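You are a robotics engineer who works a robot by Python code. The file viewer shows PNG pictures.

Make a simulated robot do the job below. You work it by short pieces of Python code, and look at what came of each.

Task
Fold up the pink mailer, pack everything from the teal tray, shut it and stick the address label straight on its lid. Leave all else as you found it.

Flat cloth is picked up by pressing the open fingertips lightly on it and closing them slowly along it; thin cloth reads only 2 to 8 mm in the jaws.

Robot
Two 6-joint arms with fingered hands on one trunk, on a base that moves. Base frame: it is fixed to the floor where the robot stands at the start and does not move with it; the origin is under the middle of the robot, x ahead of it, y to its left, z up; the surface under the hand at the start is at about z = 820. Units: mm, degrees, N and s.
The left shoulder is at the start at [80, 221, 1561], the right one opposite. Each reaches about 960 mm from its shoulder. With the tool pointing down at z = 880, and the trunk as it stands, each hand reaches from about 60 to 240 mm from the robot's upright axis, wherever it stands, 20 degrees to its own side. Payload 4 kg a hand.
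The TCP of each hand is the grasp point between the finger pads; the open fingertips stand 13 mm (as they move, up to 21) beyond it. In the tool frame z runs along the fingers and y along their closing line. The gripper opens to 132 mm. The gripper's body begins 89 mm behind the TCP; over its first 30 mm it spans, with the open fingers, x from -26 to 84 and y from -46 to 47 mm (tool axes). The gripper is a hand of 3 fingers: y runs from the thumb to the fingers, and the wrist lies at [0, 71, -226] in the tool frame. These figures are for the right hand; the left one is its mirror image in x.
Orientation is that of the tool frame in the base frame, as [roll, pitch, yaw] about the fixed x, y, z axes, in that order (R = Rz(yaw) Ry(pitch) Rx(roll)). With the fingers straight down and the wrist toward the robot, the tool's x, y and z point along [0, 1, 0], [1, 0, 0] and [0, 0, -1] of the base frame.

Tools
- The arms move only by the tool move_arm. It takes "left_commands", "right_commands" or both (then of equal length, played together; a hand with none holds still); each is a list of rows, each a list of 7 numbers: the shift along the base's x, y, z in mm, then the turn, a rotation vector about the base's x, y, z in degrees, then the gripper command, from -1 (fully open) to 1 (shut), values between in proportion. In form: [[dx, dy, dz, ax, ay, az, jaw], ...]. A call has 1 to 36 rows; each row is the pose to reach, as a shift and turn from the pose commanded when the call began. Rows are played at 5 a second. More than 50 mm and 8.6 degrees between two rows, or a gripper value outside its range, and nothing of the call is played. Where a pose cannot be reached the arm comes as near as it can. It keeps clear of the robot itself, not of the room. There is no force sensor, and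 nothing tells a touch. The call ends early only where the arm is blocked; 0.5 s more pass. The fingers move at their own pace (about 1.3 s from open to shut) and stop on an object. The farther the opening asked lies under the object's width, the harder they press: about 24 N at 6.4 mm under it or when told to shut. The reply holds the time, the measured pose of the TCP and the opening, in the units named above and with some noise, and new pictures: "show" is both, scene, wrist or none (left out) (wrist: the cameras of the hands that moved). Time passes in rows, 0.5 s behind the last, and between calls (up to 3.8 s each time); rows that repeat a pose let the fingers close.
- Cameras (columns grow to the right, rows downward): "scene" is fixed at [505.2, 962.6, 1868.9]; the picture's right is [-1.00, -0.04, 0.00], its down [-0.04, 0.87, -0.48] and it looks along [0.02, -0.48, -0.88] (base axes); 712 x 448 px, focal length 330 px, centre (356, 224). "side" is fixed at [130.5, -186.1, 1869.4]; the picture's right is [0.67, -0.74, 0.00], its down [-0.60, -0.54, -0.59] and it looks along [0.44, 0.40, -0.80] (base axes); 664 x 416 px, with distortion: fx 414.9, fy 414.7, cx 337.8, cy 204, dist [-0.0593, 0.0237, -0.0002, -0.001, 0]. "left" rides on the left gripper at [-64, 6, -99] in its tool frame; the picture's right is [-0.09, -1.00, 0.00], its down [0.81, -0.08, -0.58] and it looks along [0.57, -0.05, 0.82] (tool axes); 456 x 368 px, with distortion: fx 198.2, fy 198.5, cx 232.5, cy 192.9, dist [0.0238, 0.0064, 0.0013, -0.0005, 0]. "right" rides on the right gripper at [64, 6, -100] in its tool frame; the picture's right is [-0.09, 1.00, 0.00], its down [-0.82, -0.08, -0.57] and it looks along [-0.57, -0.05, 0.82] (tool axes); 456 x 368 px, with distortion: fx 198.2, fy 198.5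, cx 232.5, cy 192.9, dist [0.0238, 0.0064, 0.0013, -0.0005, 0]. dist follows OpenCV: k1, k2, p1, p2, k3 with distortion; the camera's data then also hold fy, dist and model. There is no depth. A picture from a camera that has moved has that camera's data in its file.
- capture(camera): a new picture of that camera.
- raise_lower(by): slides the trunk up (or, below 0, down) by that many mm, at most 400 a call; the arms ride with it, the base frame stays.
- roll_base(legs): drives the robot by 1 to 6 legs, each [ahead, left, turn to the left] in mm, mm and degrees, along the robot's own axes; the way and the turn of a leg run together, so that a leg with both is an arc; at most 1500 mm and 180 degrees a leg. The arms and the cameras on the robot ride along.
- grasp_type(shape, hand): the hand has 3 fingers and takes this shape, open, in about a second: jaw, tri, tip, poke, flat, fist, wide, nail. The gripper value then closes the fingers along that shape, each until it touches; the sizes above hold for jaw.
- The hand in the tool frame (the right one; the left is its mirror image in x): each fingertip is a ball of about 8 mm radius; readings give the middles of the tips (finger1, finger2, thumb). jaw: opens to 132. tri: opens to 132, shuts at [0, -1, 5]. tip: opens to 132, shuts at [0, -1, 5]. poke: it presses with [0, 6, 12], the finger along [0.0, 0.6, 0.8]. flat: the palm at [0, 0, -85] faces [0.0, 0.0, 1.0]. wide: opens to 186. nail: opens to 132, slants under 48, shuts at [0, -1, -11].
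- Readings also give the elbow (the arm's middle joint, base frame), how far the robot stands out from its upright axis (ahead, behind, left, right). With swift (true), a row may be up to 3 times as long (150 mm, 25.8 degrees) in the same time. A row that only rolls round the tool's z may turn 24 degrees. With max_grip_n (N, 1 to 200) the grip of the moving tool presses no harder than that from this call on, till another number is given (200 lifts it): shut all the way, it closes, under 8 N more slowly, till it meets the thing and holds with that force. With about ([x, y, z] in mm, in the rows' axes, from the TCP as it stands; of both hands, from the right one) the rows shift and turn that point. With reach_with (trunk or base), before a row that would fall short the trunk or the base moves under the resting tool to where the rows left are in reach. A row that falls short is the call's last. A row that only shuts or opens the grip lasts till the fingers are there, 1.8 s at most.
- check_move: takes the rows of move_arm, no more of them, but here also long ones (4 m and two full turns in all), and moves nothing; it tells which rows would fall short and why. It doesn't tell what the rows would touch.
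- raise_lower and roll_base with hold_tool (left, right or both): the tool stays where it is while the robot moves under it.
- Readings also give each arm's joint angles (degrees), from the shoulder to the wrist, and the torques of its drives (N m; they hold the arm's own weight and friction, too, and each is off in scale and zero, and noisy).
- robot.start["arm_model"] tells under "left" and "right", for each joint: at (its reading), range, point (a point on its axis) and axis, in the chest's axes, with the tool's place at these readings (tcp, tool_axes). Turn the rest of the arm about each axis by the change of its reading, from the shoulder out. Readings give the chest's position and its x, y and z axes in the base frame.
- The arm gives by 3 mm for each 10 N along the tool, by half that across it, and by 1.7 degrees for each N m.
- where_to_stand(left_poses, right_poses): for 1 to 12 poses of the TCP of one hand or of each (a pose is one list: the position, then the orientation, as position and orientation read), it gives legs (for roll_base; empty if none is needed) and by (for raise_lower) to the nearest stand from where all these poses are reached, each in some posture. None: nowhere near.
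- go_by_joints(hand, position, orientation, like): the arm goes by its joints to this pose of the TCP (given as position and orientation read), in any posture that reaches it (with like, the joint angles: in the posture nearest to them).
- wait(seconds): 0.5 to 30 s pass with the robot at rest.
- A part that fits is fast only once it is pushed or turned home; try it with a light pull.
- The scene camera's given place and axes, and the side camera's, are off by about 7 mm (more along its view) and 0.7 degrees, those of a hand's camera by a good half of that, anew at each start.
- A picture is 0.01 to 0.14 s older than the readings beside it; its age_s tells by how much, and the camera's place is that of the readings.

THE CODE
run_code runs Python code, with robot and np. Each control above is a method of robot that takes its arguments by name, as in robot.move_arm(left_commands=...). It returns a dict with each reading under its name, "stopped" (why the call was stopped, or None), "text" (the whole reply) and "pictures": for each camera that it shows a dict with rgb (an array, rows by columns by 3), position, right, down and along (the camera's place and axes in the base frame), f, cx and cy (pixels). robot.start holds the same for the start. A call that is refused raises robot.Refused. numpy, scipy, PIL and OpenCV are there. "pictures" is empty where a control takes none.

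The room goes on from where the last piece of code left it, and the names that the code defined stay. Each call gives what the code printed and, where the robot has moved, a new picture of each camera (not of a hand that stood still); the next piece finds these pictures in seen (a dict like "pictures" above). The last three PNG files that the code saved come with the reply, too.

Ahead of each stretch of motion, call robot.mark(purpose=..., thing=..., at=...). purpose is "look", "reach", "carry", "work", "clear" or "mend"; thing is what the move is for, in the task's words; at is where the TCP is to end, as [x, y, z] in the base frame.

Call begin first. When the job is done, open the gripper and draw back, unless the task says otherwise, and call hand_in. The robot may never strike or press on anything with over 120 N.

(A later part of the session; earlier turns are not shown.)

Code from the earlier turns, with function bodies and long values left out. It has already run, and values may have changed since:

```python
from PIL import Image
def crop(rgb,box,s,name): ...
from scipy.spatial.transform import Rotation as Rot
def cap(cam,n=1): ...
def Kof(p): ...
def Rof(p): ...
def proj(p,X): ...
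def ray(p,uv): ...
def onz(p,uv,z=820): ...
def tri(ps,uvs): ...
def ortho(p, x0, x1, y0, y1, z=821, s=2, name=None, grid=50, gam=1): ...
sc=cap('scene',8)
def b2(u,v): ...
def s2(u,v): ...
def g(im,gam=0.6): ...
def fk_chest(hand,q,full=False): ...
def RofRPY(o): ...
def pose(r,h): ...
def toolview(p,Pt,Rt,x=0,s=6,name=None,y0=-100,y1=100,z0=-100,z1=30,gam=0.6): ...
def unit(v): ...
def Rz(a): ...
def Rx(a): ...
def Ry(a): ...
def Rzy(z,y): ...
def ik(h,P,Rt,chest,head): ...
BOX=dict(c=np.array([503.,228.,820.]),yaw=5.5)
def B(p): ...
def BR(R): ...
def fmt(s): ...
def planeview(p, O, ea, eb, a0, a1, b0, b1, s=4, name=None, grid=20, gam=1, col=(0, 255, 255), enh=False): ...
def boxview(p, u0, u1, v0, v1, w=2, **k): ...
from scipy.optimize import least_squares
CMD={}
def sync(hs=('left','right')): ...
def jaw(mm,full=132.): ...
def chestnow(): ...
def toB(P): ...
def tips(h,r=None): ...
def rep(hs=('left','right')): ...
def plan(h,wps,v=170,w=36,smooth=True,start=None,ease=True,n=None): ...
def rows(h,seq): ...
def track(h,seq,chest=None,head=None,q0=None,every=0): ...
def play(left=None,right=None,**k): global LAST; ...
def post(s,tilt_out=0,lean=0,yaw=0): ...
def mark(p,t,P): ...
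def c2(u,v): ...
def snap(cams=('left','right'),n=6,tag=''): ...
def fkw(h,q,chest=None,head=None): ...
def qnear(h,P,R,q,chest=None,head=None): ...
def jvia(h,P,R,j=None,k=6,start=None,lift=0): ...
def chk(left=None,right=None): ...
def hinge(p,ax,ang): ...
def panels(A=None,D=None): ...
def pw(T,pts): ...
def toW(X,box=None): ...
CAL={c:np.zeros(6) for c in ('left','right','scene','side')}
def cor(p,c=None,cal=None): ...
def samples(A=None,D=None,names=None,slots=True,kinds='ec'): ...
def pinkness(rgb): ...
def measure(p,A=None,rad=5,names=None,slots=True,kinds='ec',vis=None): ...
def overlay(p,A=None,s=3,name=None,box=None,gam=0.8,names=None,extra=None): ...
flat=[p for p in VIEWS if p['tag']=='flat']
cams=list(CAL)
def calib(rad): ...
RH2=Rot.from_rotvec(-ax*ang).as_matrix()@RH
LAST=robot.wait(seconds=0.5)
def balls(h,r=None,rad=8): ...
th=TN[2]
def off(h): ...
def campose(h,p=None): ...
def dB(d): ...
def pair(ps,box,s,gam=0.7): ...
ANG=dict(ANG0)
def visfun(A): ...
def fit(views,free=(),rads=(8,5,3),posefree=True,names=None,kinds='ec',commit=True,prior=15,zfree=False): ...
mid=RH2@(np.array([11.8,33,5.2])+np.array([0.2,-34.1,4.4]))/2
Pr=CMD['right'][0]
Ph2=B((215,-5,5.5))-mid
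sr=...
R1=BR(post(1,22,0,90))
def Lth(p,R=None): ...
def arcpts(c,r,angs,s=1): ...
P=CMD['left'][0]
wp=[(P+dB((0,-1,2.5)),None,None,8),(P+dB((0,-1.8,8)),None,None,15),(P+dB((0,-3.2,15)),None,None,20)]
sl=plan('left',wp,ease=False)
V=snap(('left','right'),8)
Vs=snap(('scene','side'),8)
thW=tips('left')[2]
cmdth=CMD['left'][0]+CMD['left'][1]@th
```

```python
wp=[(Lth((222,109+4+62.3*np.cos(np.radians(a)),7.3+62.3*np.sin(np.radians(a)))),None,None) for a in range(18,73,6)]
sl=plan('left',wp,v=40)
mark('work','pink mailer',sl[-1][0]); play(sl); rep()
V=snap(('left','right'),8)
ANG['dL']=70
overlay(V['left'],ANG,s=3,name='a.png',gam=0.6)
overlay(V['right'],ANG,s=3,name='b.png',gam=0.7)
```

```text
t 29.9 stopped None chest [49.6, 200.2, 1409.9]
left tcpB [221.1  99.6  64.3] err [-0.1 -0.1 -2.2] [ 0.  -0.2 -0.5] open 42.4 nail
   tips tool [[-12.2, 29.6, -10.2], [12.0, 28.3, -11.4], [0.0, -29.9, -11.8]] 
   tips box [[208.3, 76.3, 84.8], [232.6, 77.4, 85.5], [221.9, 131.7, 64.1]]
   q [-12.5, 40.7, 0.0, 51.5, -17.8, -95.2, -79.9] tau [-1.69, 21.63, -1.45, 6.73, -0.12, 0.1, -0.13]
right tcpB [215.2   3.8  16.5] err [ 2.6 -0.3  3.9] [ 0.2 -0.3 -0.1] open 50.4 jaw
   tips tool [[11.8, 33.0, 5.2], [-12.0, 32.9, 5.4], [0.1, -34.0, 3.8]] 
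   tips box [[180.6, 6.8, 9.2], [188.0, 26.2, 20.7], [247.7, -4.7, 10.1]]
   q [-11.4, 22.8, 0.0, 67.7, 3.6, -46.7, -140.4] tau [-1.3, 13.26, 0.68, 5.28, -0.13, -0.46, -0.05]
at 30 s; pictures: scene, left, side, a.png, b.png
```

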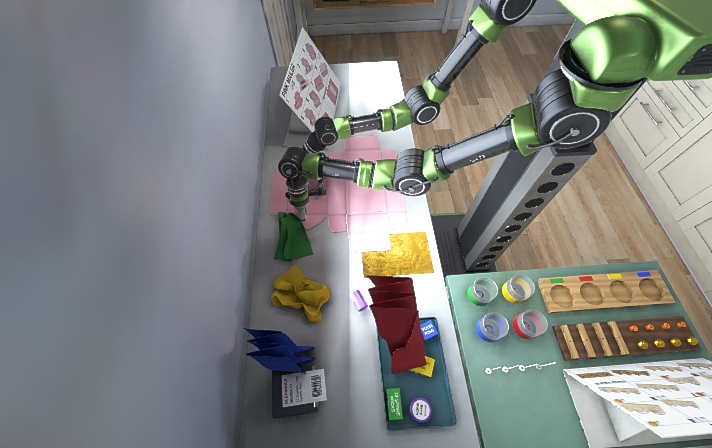

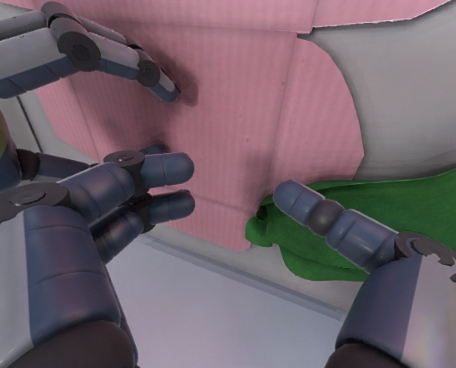

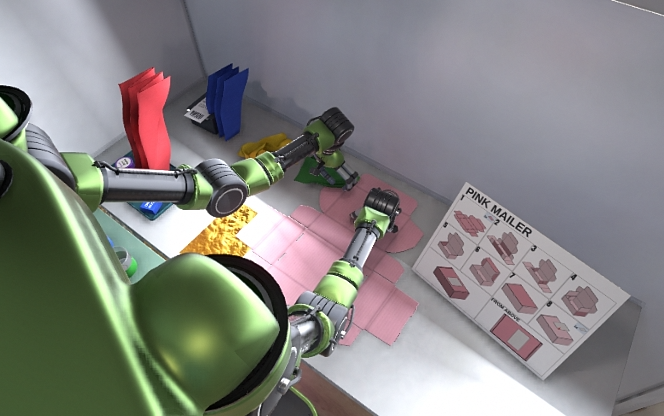

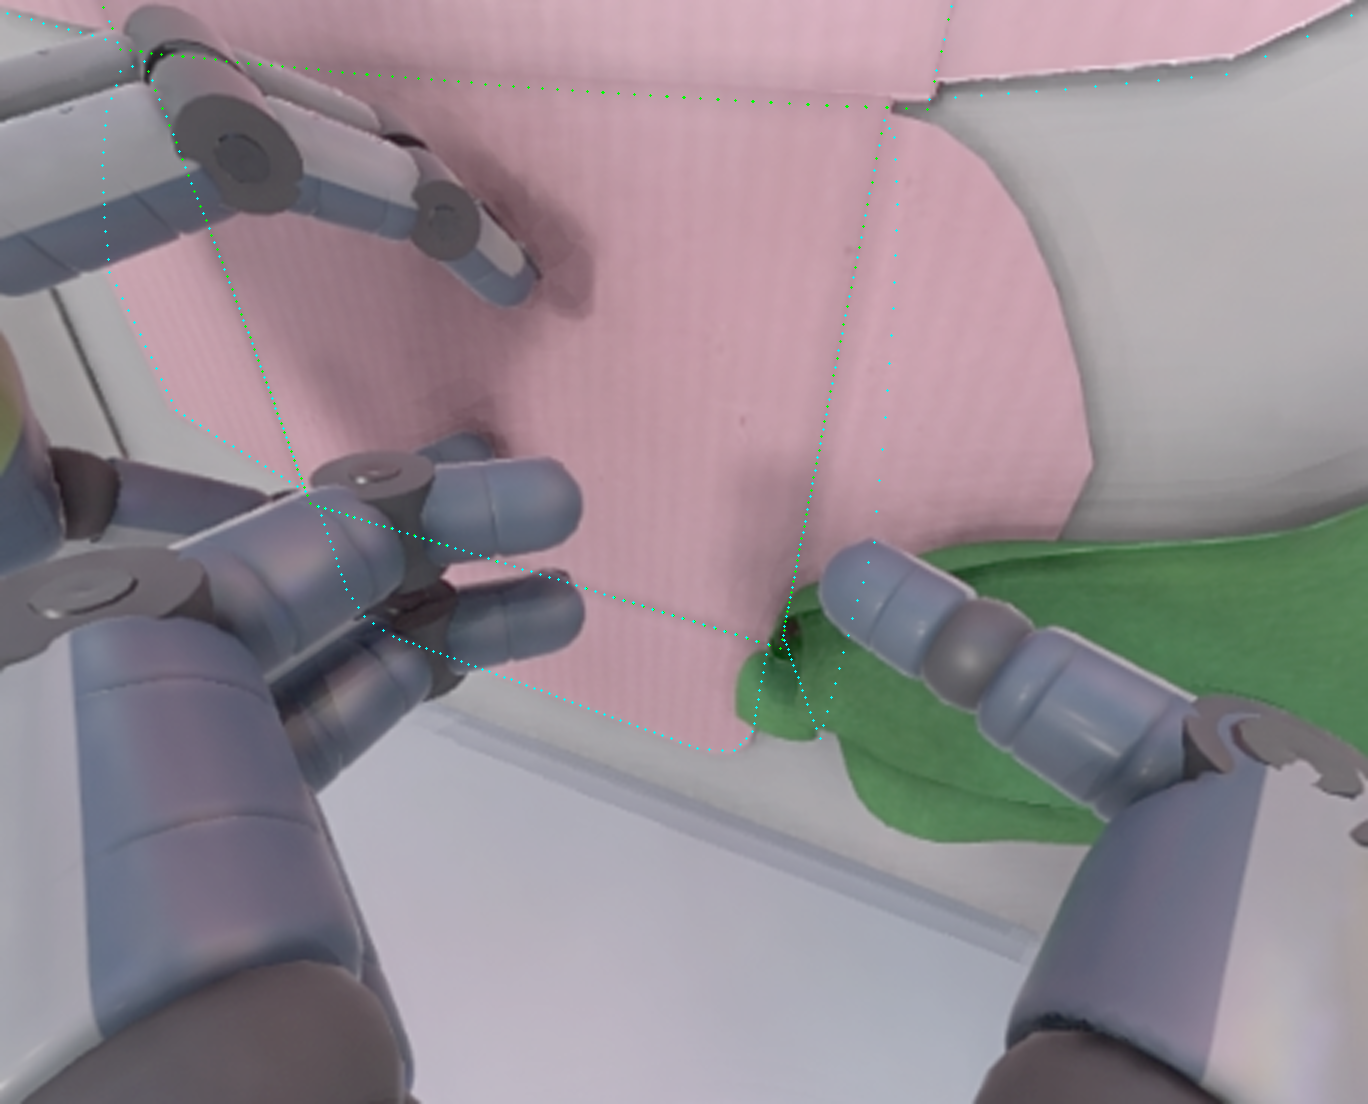

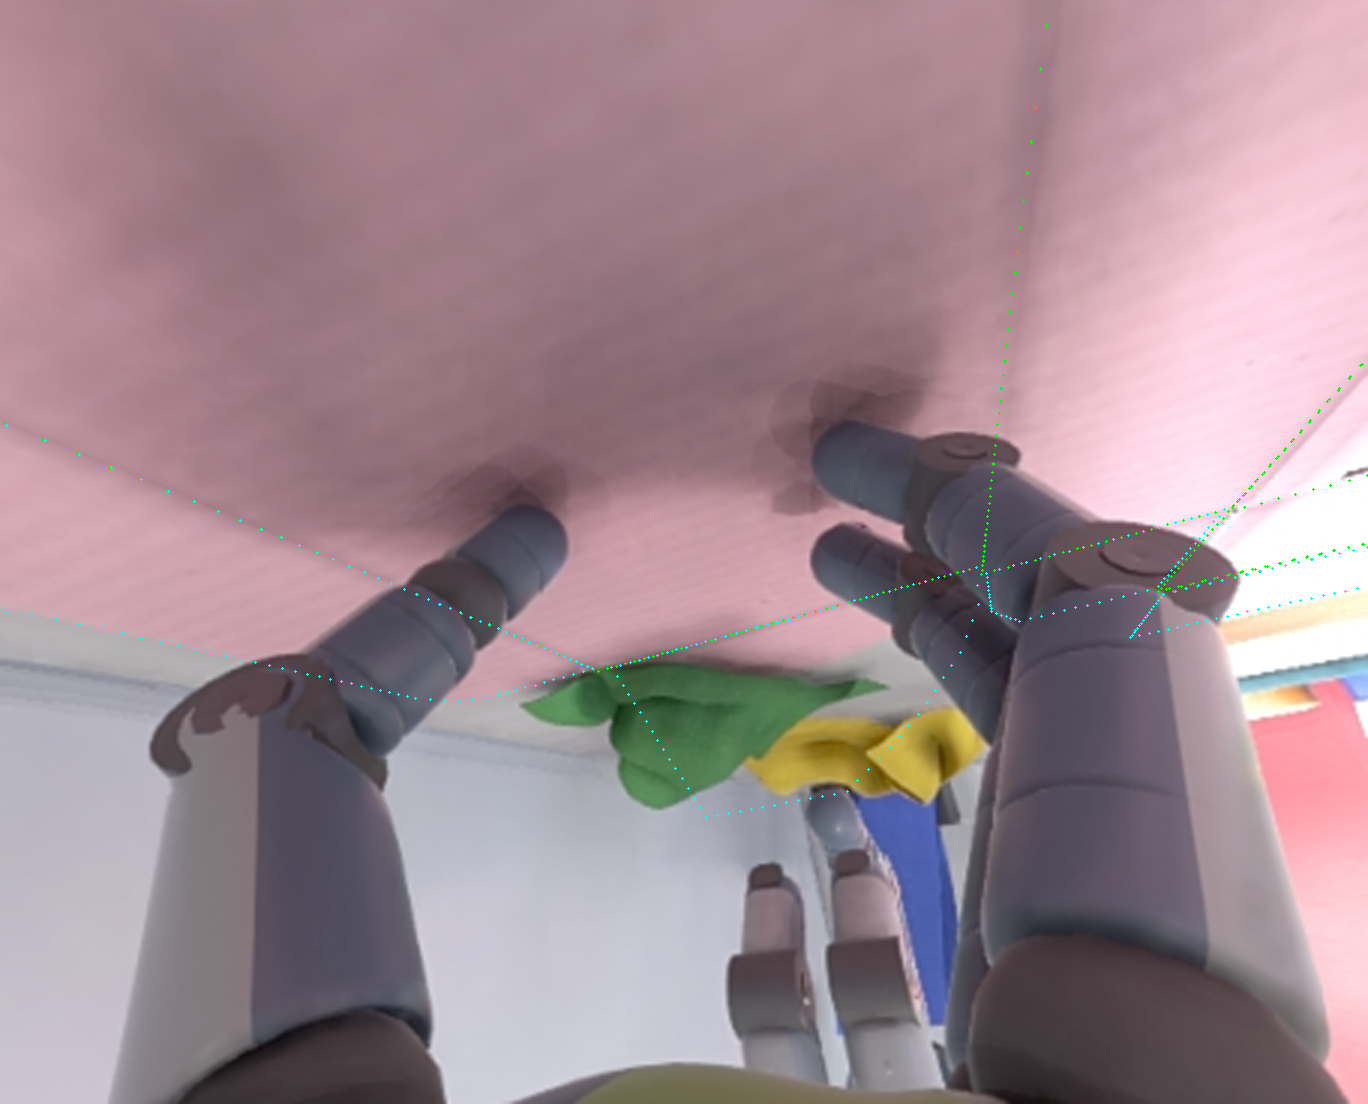

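```python
Vs=snap(('scene','side'),8); ANG['dL']=5
fit([V['left'],V['right'],Vs['scene'],Vs['side']],[],rads=(8,4,3))
X,e=tri([cor(V['left']),cor(Vs['side'])],[(1092/3-.5,465/3-.5),(319.5,197)]); print(toB(X),e)
overlay(V['left'],{'dL':0},s=4,box=(200,0,456,260),name='a.png',gam=0.6)
overlay(V['right'],{'dL':0},s=10,box=(180,180,330,270),name='b.png',gam=0.8)
overlay(Vs['scene'],{'dL':0},s=12,box=(265,195,355,265),name='c.png',gam=0.8)
```

```text
fit n [137, 75, 222, 358] med 0.18 c [510.15 213.9  824.77] yaw 5.85 {}
[239.05 195.76 -77.14] [array([ 2.8, -1.4]), array([ 0.8, -0.1])]
at 30 s; pictures: a.png, b.png, c.png
```

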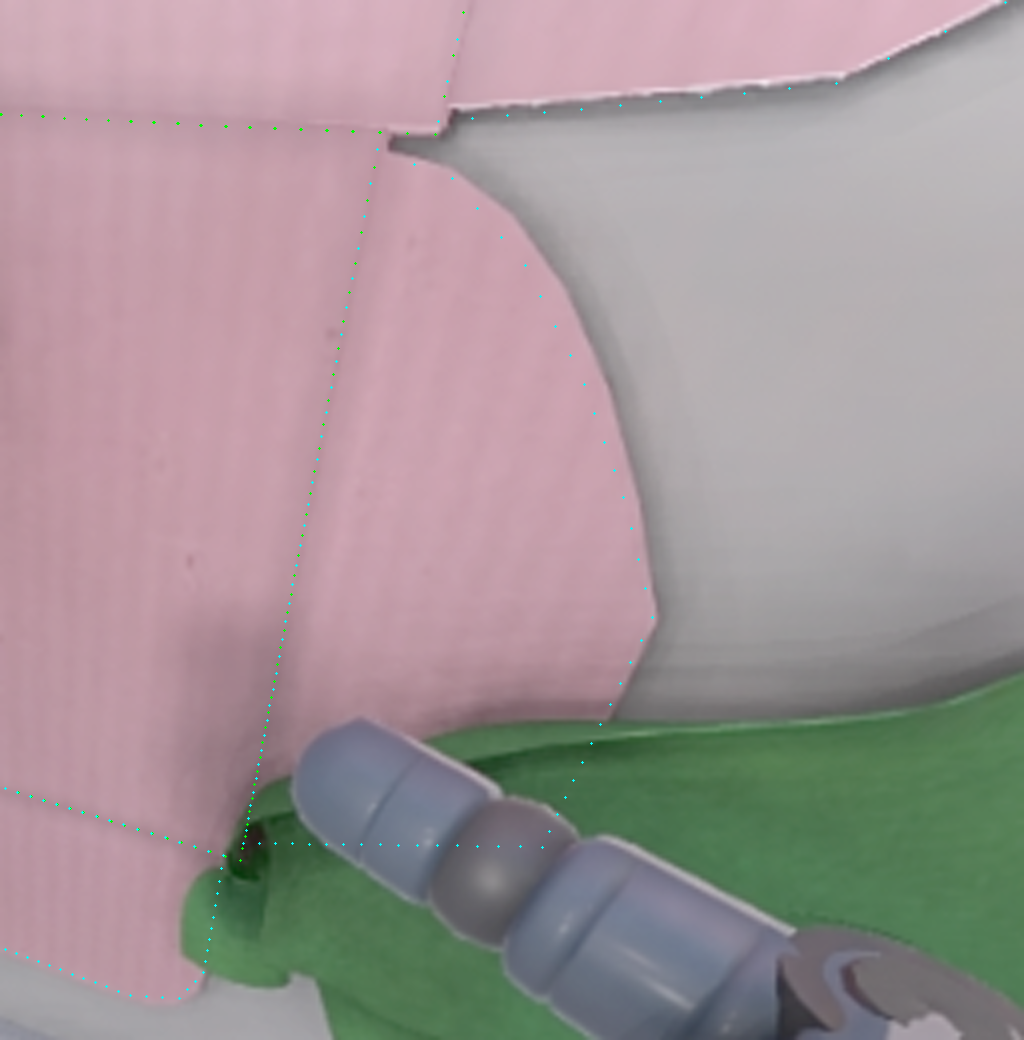

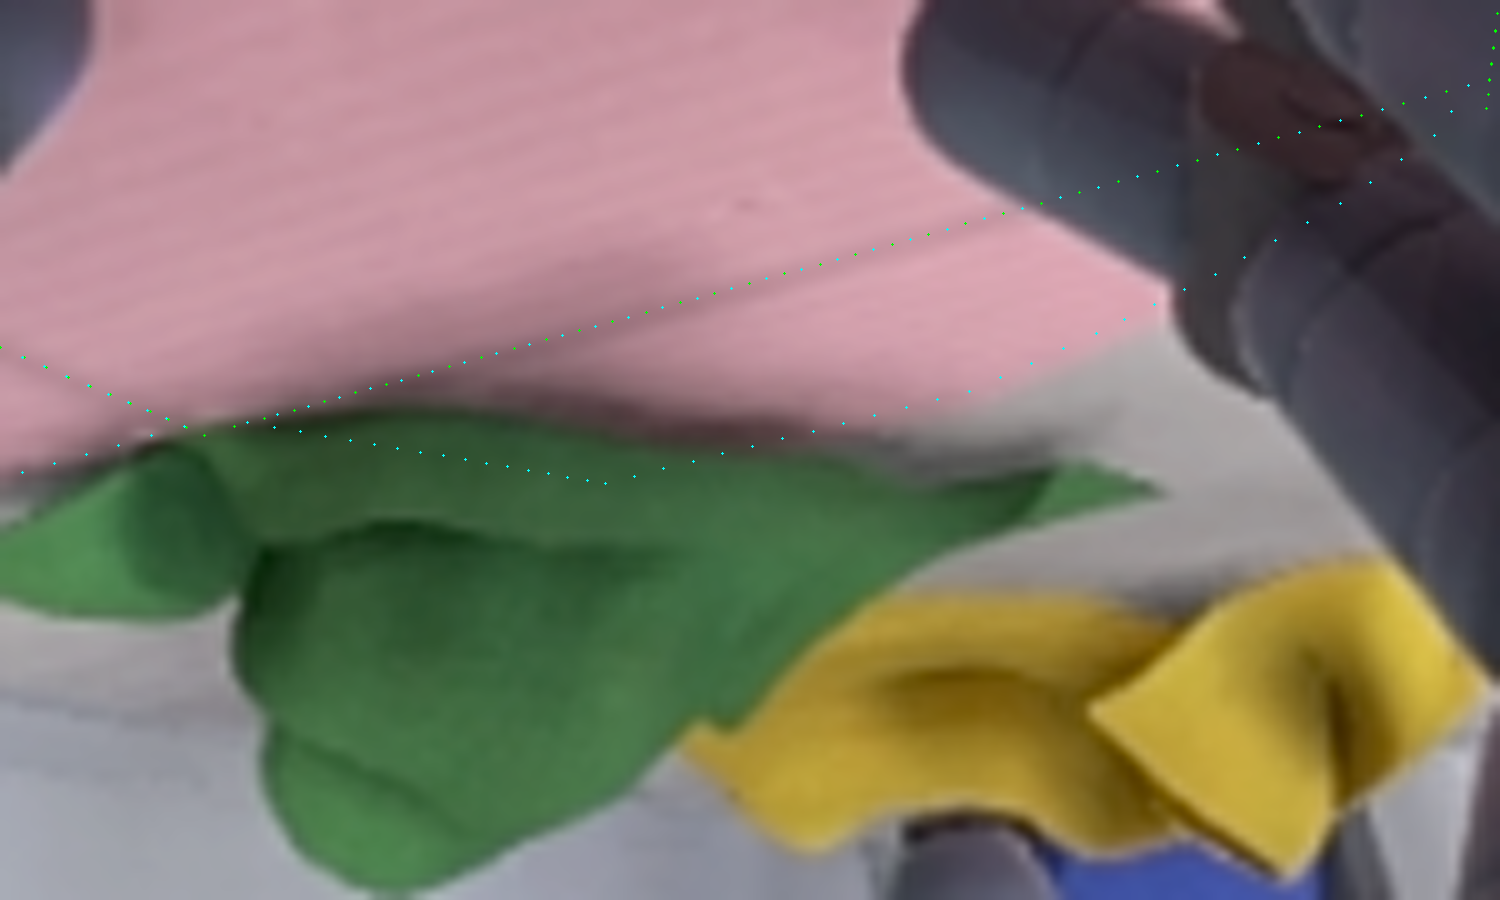

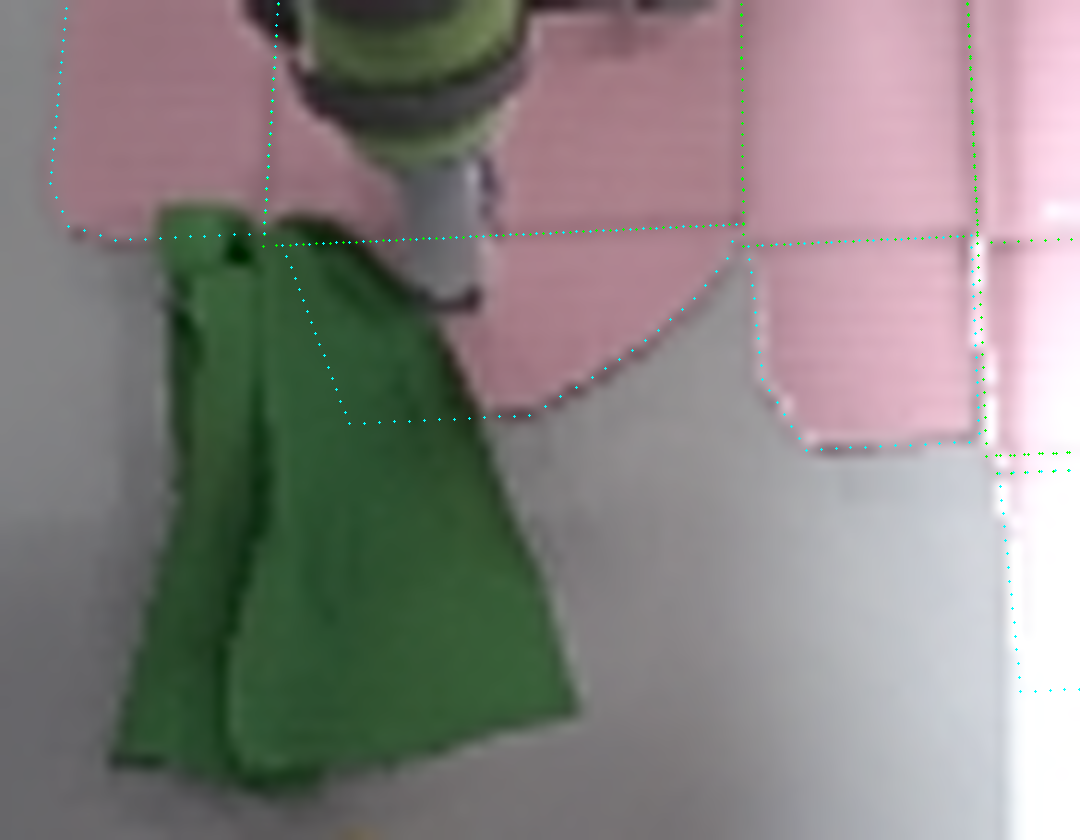

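```python
ANG['dL']=0
def level(R,t1,t2):
    d=R@(np.array(t2)-t1); ax=unit(np.cross(d,[0,0,1])); return Rot.from_rotvec(-ax*np.arcsin(d[2]/np.linalg.norm(d))).as_matrix()@R
f1=np.array([11.4,74.1,5.1]); t1=np.array([-0.1,-75,3.8])
RH3=level(BR(post(-1,25,0,165)),f1,t1); mid=RH3@(f1+t1)/2
Pr=CMD['right'][0]; Ph3=B((205,-5,6.0))-mid
sr=plan('right',[(Pr+[0,0,12],None,-0.1,60),(Ph3+[0,0,12],RH3,-1,60),(Ph3,RH3,-1,25)])
sl=plan('left',[(Lth((180,190,55)),R1,None)],n=len(sr))
mark('reach','pink mailer',Ph3)
if chk(sl,sr):
    play(sl,sr); rep(('right',))
    mark('carry','pink mailer',Ph3+dB((-130,0,0)))
    sr=plan('right',[(Ph3+dB((-45,0,0)),None,None)],v=60)
    sl=plan('left',[(Lth((150,190,45)),R1,None)],n=len(sr))
    play(sl,sr); rep(('right',))
Vs=snap(('scene','side','left'),6)
BOX['c']=B((-43,0,0)); fit(list(Vs.values()),[],rads=(12,8,4,3))
Image.fromarray(pair([sc,Vs['scene']],(260,150,450,290),4,1)).save('b.png')
```

```text
check: ok
t 32.4 stopped None chest [49.8, 200.6, 1409.8]
right tcpB [205.2  -2.8  13. ] err [-0.4 -1.1  0.6] [ 0.2  0.1 -0.1] open 129.9 jaw
   tips tool [[12.6, 73.9, 4.9], [-12.2, 74.4, 5.8], [-0.2, -75.0, 2.7]] 
   tips box [[130.9, 5.7, 6.5], [136.2, 27.9, 16.0], [278.2, -19.3, 7.5]]
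   q [-12.3, 21.4, 0.0, 70.2, 1.6, -47.7, -145.2] tau [-0.22, 17.21, 0.58, 6.96, 0.04, 0.13, 0.02]
t 34.4 stopped None chest [49.2, 200.4, 1409.9]
right tcpB [161.7  -1.3  12.6] err [1.1 0.5 0.2] [ 0.2 -0.1 -0. ] open 131.8 jaw
   tips tool [[11.4, 74.4, 5.3], [-12.2, 74.4, 5.8], [-0.4, -74.6, 4.1]] 
   tips box [[87.1, 8.4, 5.9], [92.6, 29.4, 15.3], [234.5, -16.8, 6.2]]
   q [-13.4, 14.0, 0.0, 80.7, 0.4, -50.6, -143.6] tau [-0.94, 13.04, 0.81, 6.44, 0.11, -0.23, 0.05]
fit n [160, 201, 80] med 0.30 c [478.6  209.27 824.77] yaw 5.94 {}
at 34 s; pictures: scene, right, left, side, b.png
```

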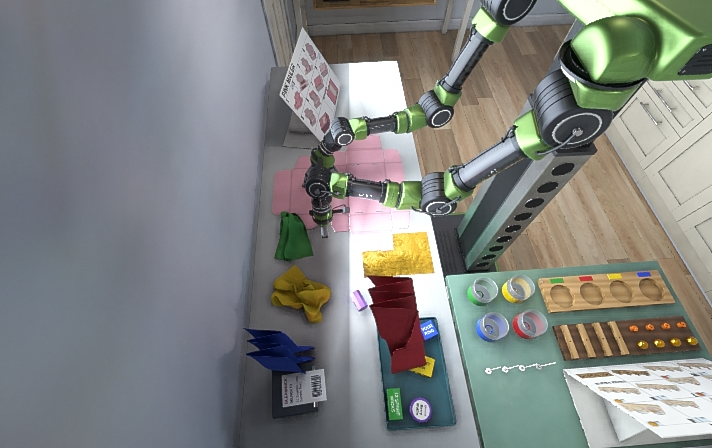

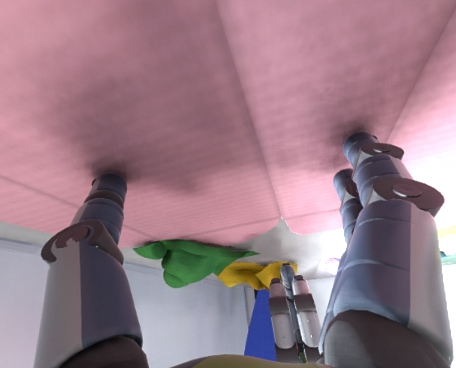

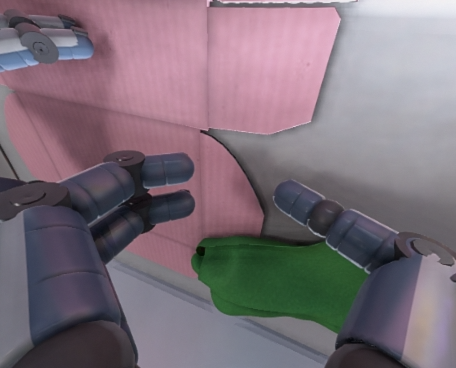

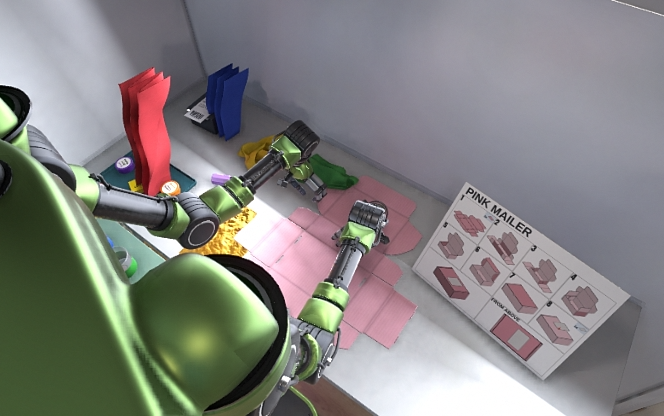

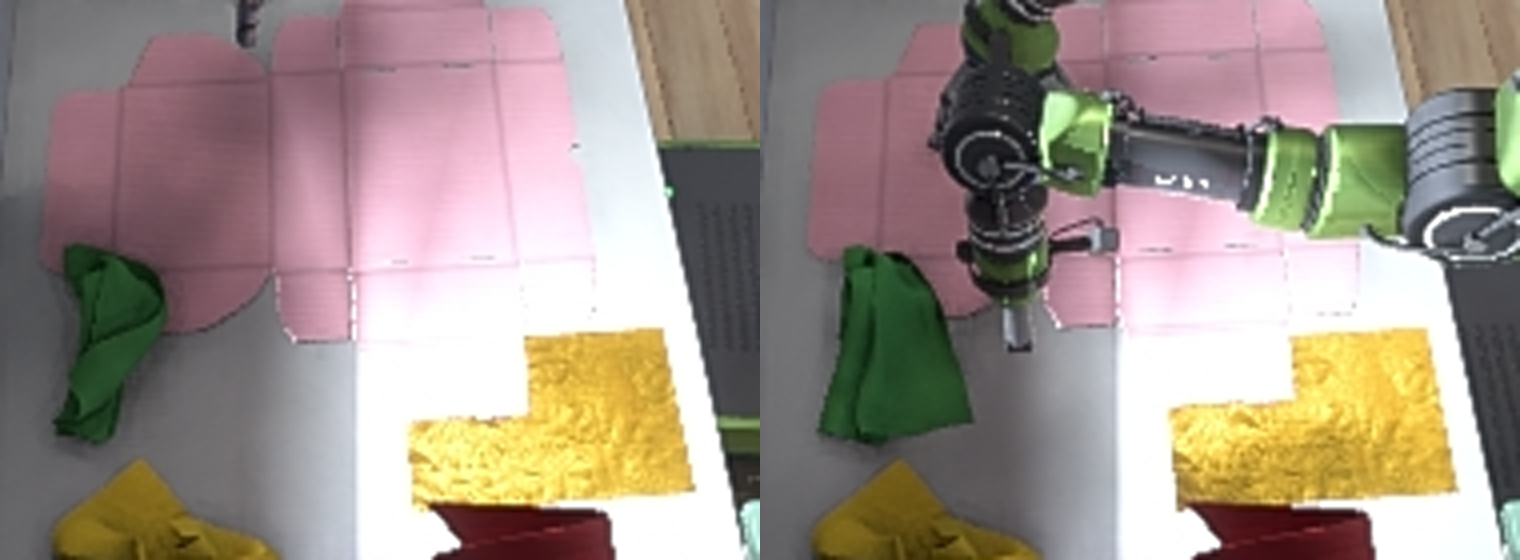

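```python
cur=dict(BOX)
BOX.update(c=np.array([505.1,225.5,822.0]),yaw=5.97)
def calib2(rad,z=822.0):
    M=[measure(p,None,rad if p['cam'] in('left','right') else rad/2+1) for p in flat]; nv=len(flat)
    def unpack(x): return dict(c=np.array([x[0],x[1],z]),yaw=x[2]),{c:x[3+6*i:9+6*i] for i,c in enumerate(cams)},x[27:].reshape(nv,3)
    X0=samples()[0]
    def res(x):
        box,cal,dp=unpack(x); X=toW(X0,box); o=[]
        for k,(p,m) in enumerate(zip(flat,M)):
            q=cor(p,cal=cal); q['position']=q['position']+dp[k]
            if len(m): o.append(((proj(q,X[m[:,0].astype(int)])-m[:,1:3])*m[:,3:5]).sum(1)/2.5)
            o.append(dp[k]/(1.2 if p['cam'] in ('left','right') else 0.1))
        for c in cams: o.append(cal[c]/(np.array([2.3]*3+[.25]*3) if c in('left','right') else np.array([4,4,7,.45,.45,.45])))
        return np.concatenate(o)
    s=least_squares(res,np.r_[BOX['c'][:2],BOX['yaw'],np.concatenate([CAL[c] for c in cams]),np.zeros(3*nv)],loss='soft_l1',f_scale=0.7)
    box,cal,dp=unpack(s.x); BOX.update(box); CAL.update(cal); print('med',np.median(np.abs(s.fun))*2.5); return dp
for rad in (5,3): dp=calib2(rad)
print(BOX,CAL); print(dp.T)
BOX.update(c=np.array([503.,213.,822.]),yaw=5.85)
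fit(list(Vs.values()),[],rads=(12,8,4,3))
overlay(Vs['left'],s=3,name='a.png'); rep()
```

```text
med 0.17471097780984535
med 0.18470852742230975
{'c': array([504.88, 226.21, 822.  ]), 'yaw': 5.805287874313765} {'left': array([-0.3 ,  1.46,  2.08,  0.17,  0.01, -0.24]), 'right': array([ 2.61,  2.93, -1.25,  0.3 , -0.14, -0.4 ]), 'scene': array([ 0.32,  0.42, -4.68, -0.36,  0.25,  0.13]), 'side': array([ 0.86, -0.99,  8.7 ,  0.08, -0.08,  0.19])}
[[-0.4  -0.48  0.    0.   -0.01  1.36 -0.    0.39 -1.3   0.    0.   -0.37  0.99 -0.   -0.  ]
 [ 0.46  0.01 -0.   -0.    0.09 -0.13  0.    0.04  0.45 -0.   -0.   -0.67 -0.47  0.    0.  ]
 [-0.29 -0.25  0.   -0.   -0.    0.91 -0.    0.27  0.48  0.    0.   -0.34 -0.38 -0.    0.  ]]
fit n [291, 384, 159] med 0.18 c [500.47 212.26 822.  ] yaw 5.83 {}
t 34.4 stopped None chest [49.2, 200.4, 1409.9]
left tcpB [159.4 159.2  46.5] err [ 0.5  1.  -1.3] [ 0.  -0.2 -0.5] open 42.4 nail
   tips tool [[-12.2, 29.6, -10.2], [12.0, 28.3, -11.4], [0.0, -29.9, -11.8]] 
   tips box [[146.6, 135.9, 67.0], [170.8, 136.9, 67.7], [160.2, 191.3, 46.2]]
   q [-8.3, 24.8, 0.0, 74.7, -18.2, -100.8, -86.2] tau [-1.37, 17.14, -1.36, 6.75, -0.13, 0.06, -0.15]
right tcpB [171.5  -0.6  15.4] err [1.1 0.5 0.2] [ 0.2 -0.1 -0. ] open 131.8 jaw
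   tips tool [[11.4, 74.4, 5.3], [-12.2, 74.4, 5.8], [-0.4, -74.6, 4.1]] 
   tips box [[96.9, 9.1, 8.7], [102.4, 30.1, 18.1], [244.3, -16.1, 9.0]]
   q [-13.4, 14.0, 0.0, 80.7, 0.4, -50.6, -143.6] tau [-0.94, 13.04, 0.81, 6.44, 0.11, -0.23, 0.05]
at 34 s; pictures: a.png
```

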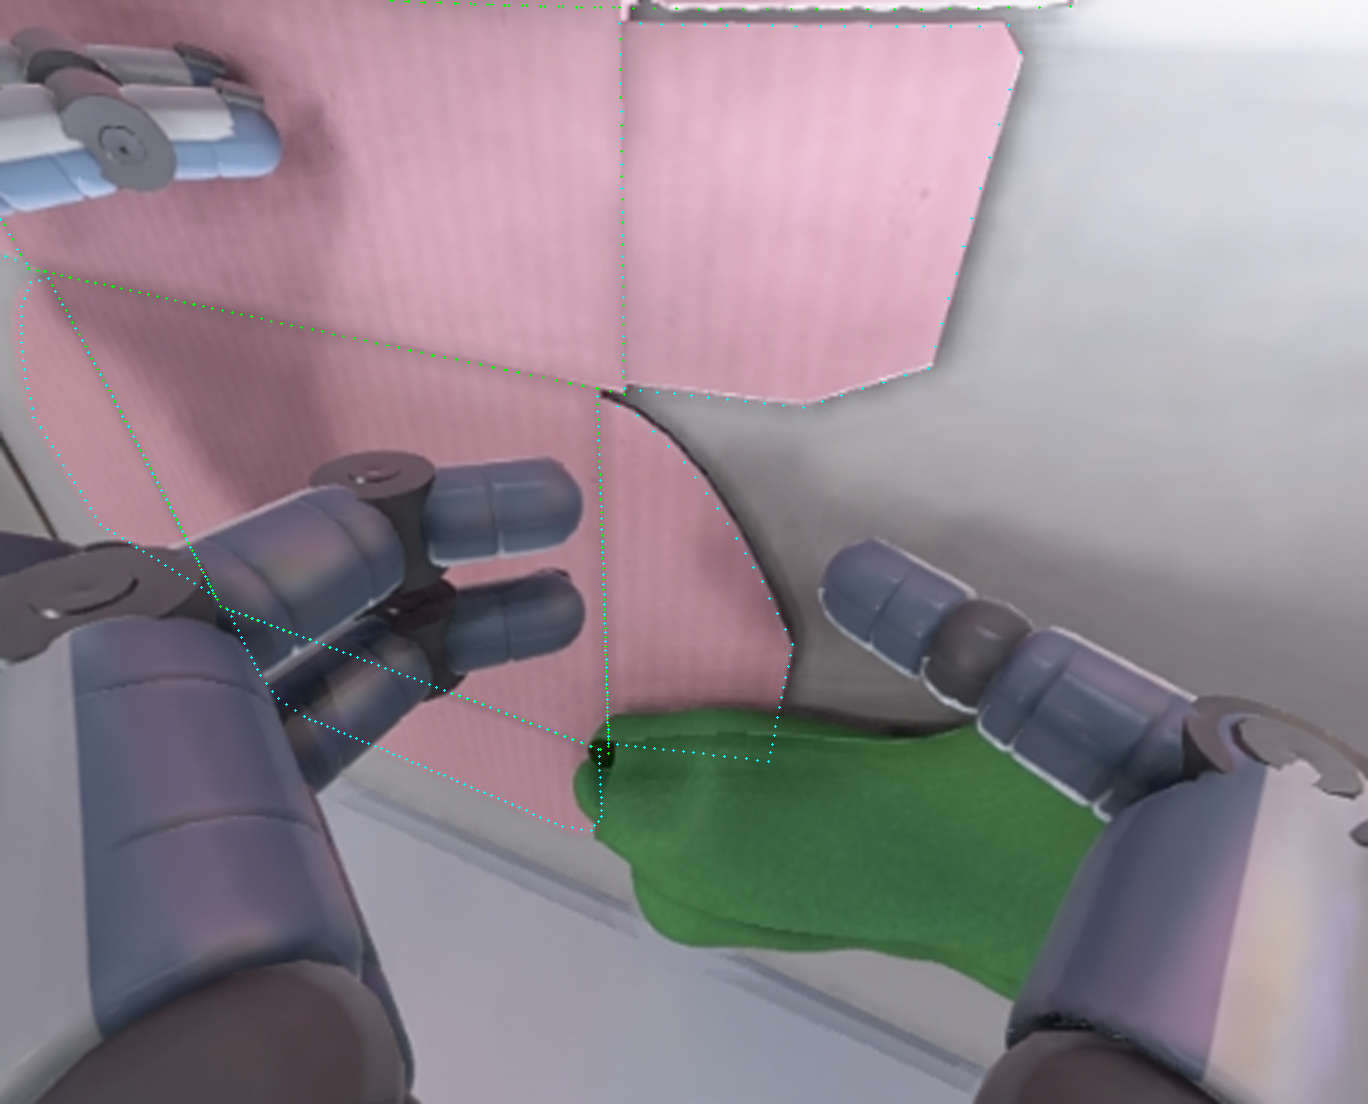

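```python
Pr=CMD['right'][0]
sr=plan('right',[(Pr+dB((-1,0,-3)),None,None,15),(Pr+dB((-55,0,-3)),None,None,60)])
sl=plan('left',[(CMD['left'][0]+dB((-5,0,-5)),None,None)],n=len(sr))
mark('carry','pink mailer',sr[-1][0]); play(sl,sr); rep(('right',))
Vs=snap(('scene','side','left'),6)
Image.fromarray(pair([sc,Vs['scene']],(260,150,450,290),4,1)).save('b.png')
```

```text
t 36.3 stopped None chest [48.6, 201.2, 1410.7]
right tcpB [117.3  -1.9  16.3] err [ 2.  -0.8  4.1] [ 0.3 -0.3 -0.1] open 131.9 jaw
   tips tool [[12.7, 73.4, 5.6], [-12.2, 74.4, 5.8], [-0.4, -74.6, 4.1]] 
   tips box [[43.6, 6.7, 8.5], [48.3, 28.9, 18.7], [190.2, -17.5, 10.1]]
   q [-15.0, 5.6, 0.0, 91.4, -1.0, -52.7, -141.6] tau [-1.15, 6.7, 0.19, 4.55, -0.18, -0.79, -0.04]
at 36 s; pictures: scene, right, left, side, b.png
```

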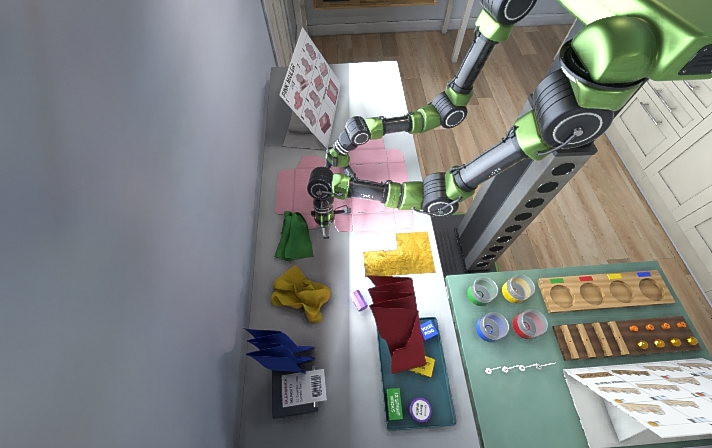

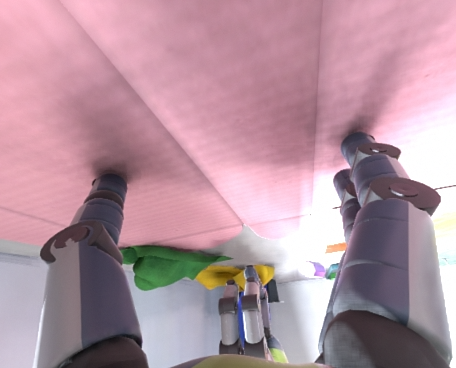

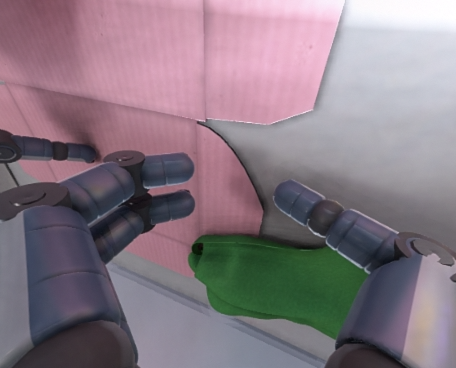

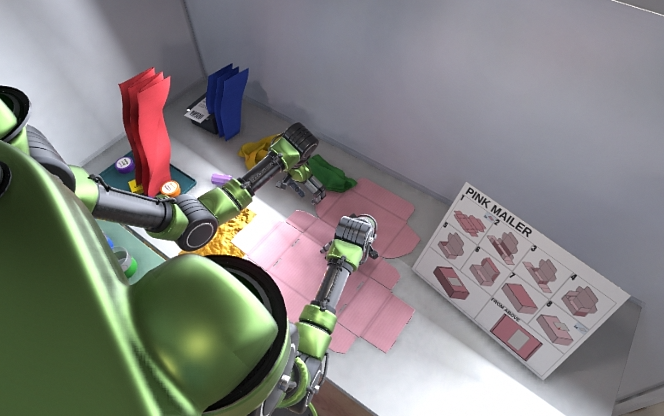

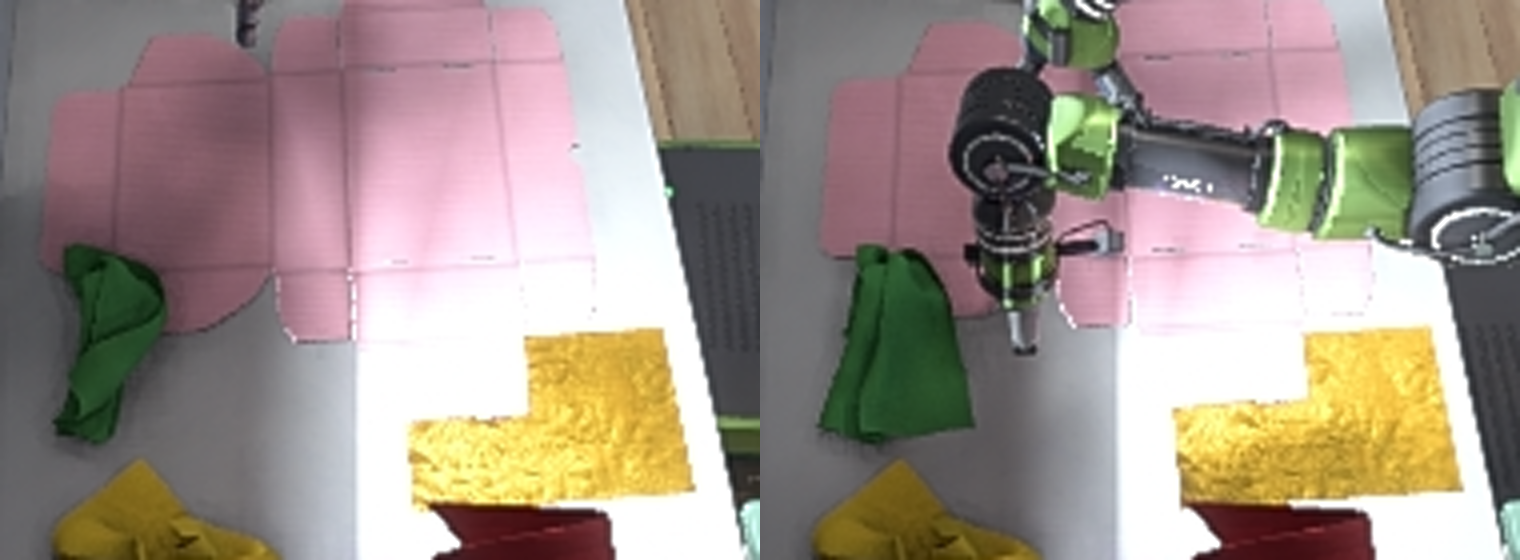

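```python
BOX['c']=B((-12,0,0)); Vs['right']=snap(('right',),6)['right']; fit(list(Vs.values()),[],rads=(10,6,3))
rep()
ims=[]
for p in (cor(sc),cor(Vs['scene']),cor(Vs['side']),cor(Vs['left'])):
    ims.append(boxview(p,150,390,40,330,w=12,s=2.5,gam=0.7))
Image.fromarray(np.vstack([np.hstack(ims[:2]),np.hstack(ims[2:])])).save('a.png')
overlay(Vs['right'],s=8,box=(100,210,290,320),name='b.png')
def greenc(p):
    f=p['rgb'].astype(float); m=(f[...,1]>1.35*f[...,0])&(f[...,1]>1.25*f[...,2]); m[:200]=0; m[275:]=0; m[:,:255]=0; m[:,330:]=0
    ys,xs=np.nonzero(m); return onz(cor(p),[(xs.mean(),ys.mean())],845)[0],len(xs)
print(greenc(sc),greenc(Vs['scene']))
```

```text
fit n [261, 394, 135, 140] med 0.18 c [487.77 210.25 822.  ] yaw 5.83 {}
t 36.3 stopped None chest [48.6, 201.2, 1410.7]
left tcpB [168.7 159.7  42. ] err [ 2.   0.9 -0.8] [ 0.  -0.2 -0.5] open 42.4 nail
   tips tool [[-12.2, 29.6, -10.2], [12.0, 28.3, -11.4], [0.0, -29.9, -11.8]] 
   tips box [[155.9, 136.4, 62.5], [180.1, 137.5, 63.2], [169.5, 191.9, 41.7]]
   q [-8.3, 24.0, 0.0, 75.1, -18.2, -100.5, -86.0] tau [-1.47, 16.88, -1.45, 6.63, -0.14, 0.14, -0.14]
right tcpB [130.2  -1.2  16.3] err [ 2.  -0.8  4.1] [ 0.3 -0.3 -0.1] open 131.9 jaw
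   tips tool [[12.7, 73.4, 5.6], [-12.2, 74.4, 5.8], [-0.4, -74.6, 4.1]] 
   tips box [[56.4, 7.4, 8.5], [61.1, 29.6, 18.7], [203.0, -16.8, 10.1]]
   q [-15.0, 5.6, 0.0, 91.4, -1.0, -52.7, -141.6] tau [-1.15, 6.7, 0.19, 4.55, -0.18, -0.79, -0.04]
(array([777.37, 442.41, 845.  ]), 809) (array([747.44, 457.39, 845.  ]), 1299)
at 36 s; pictures: a.png, b.png
```

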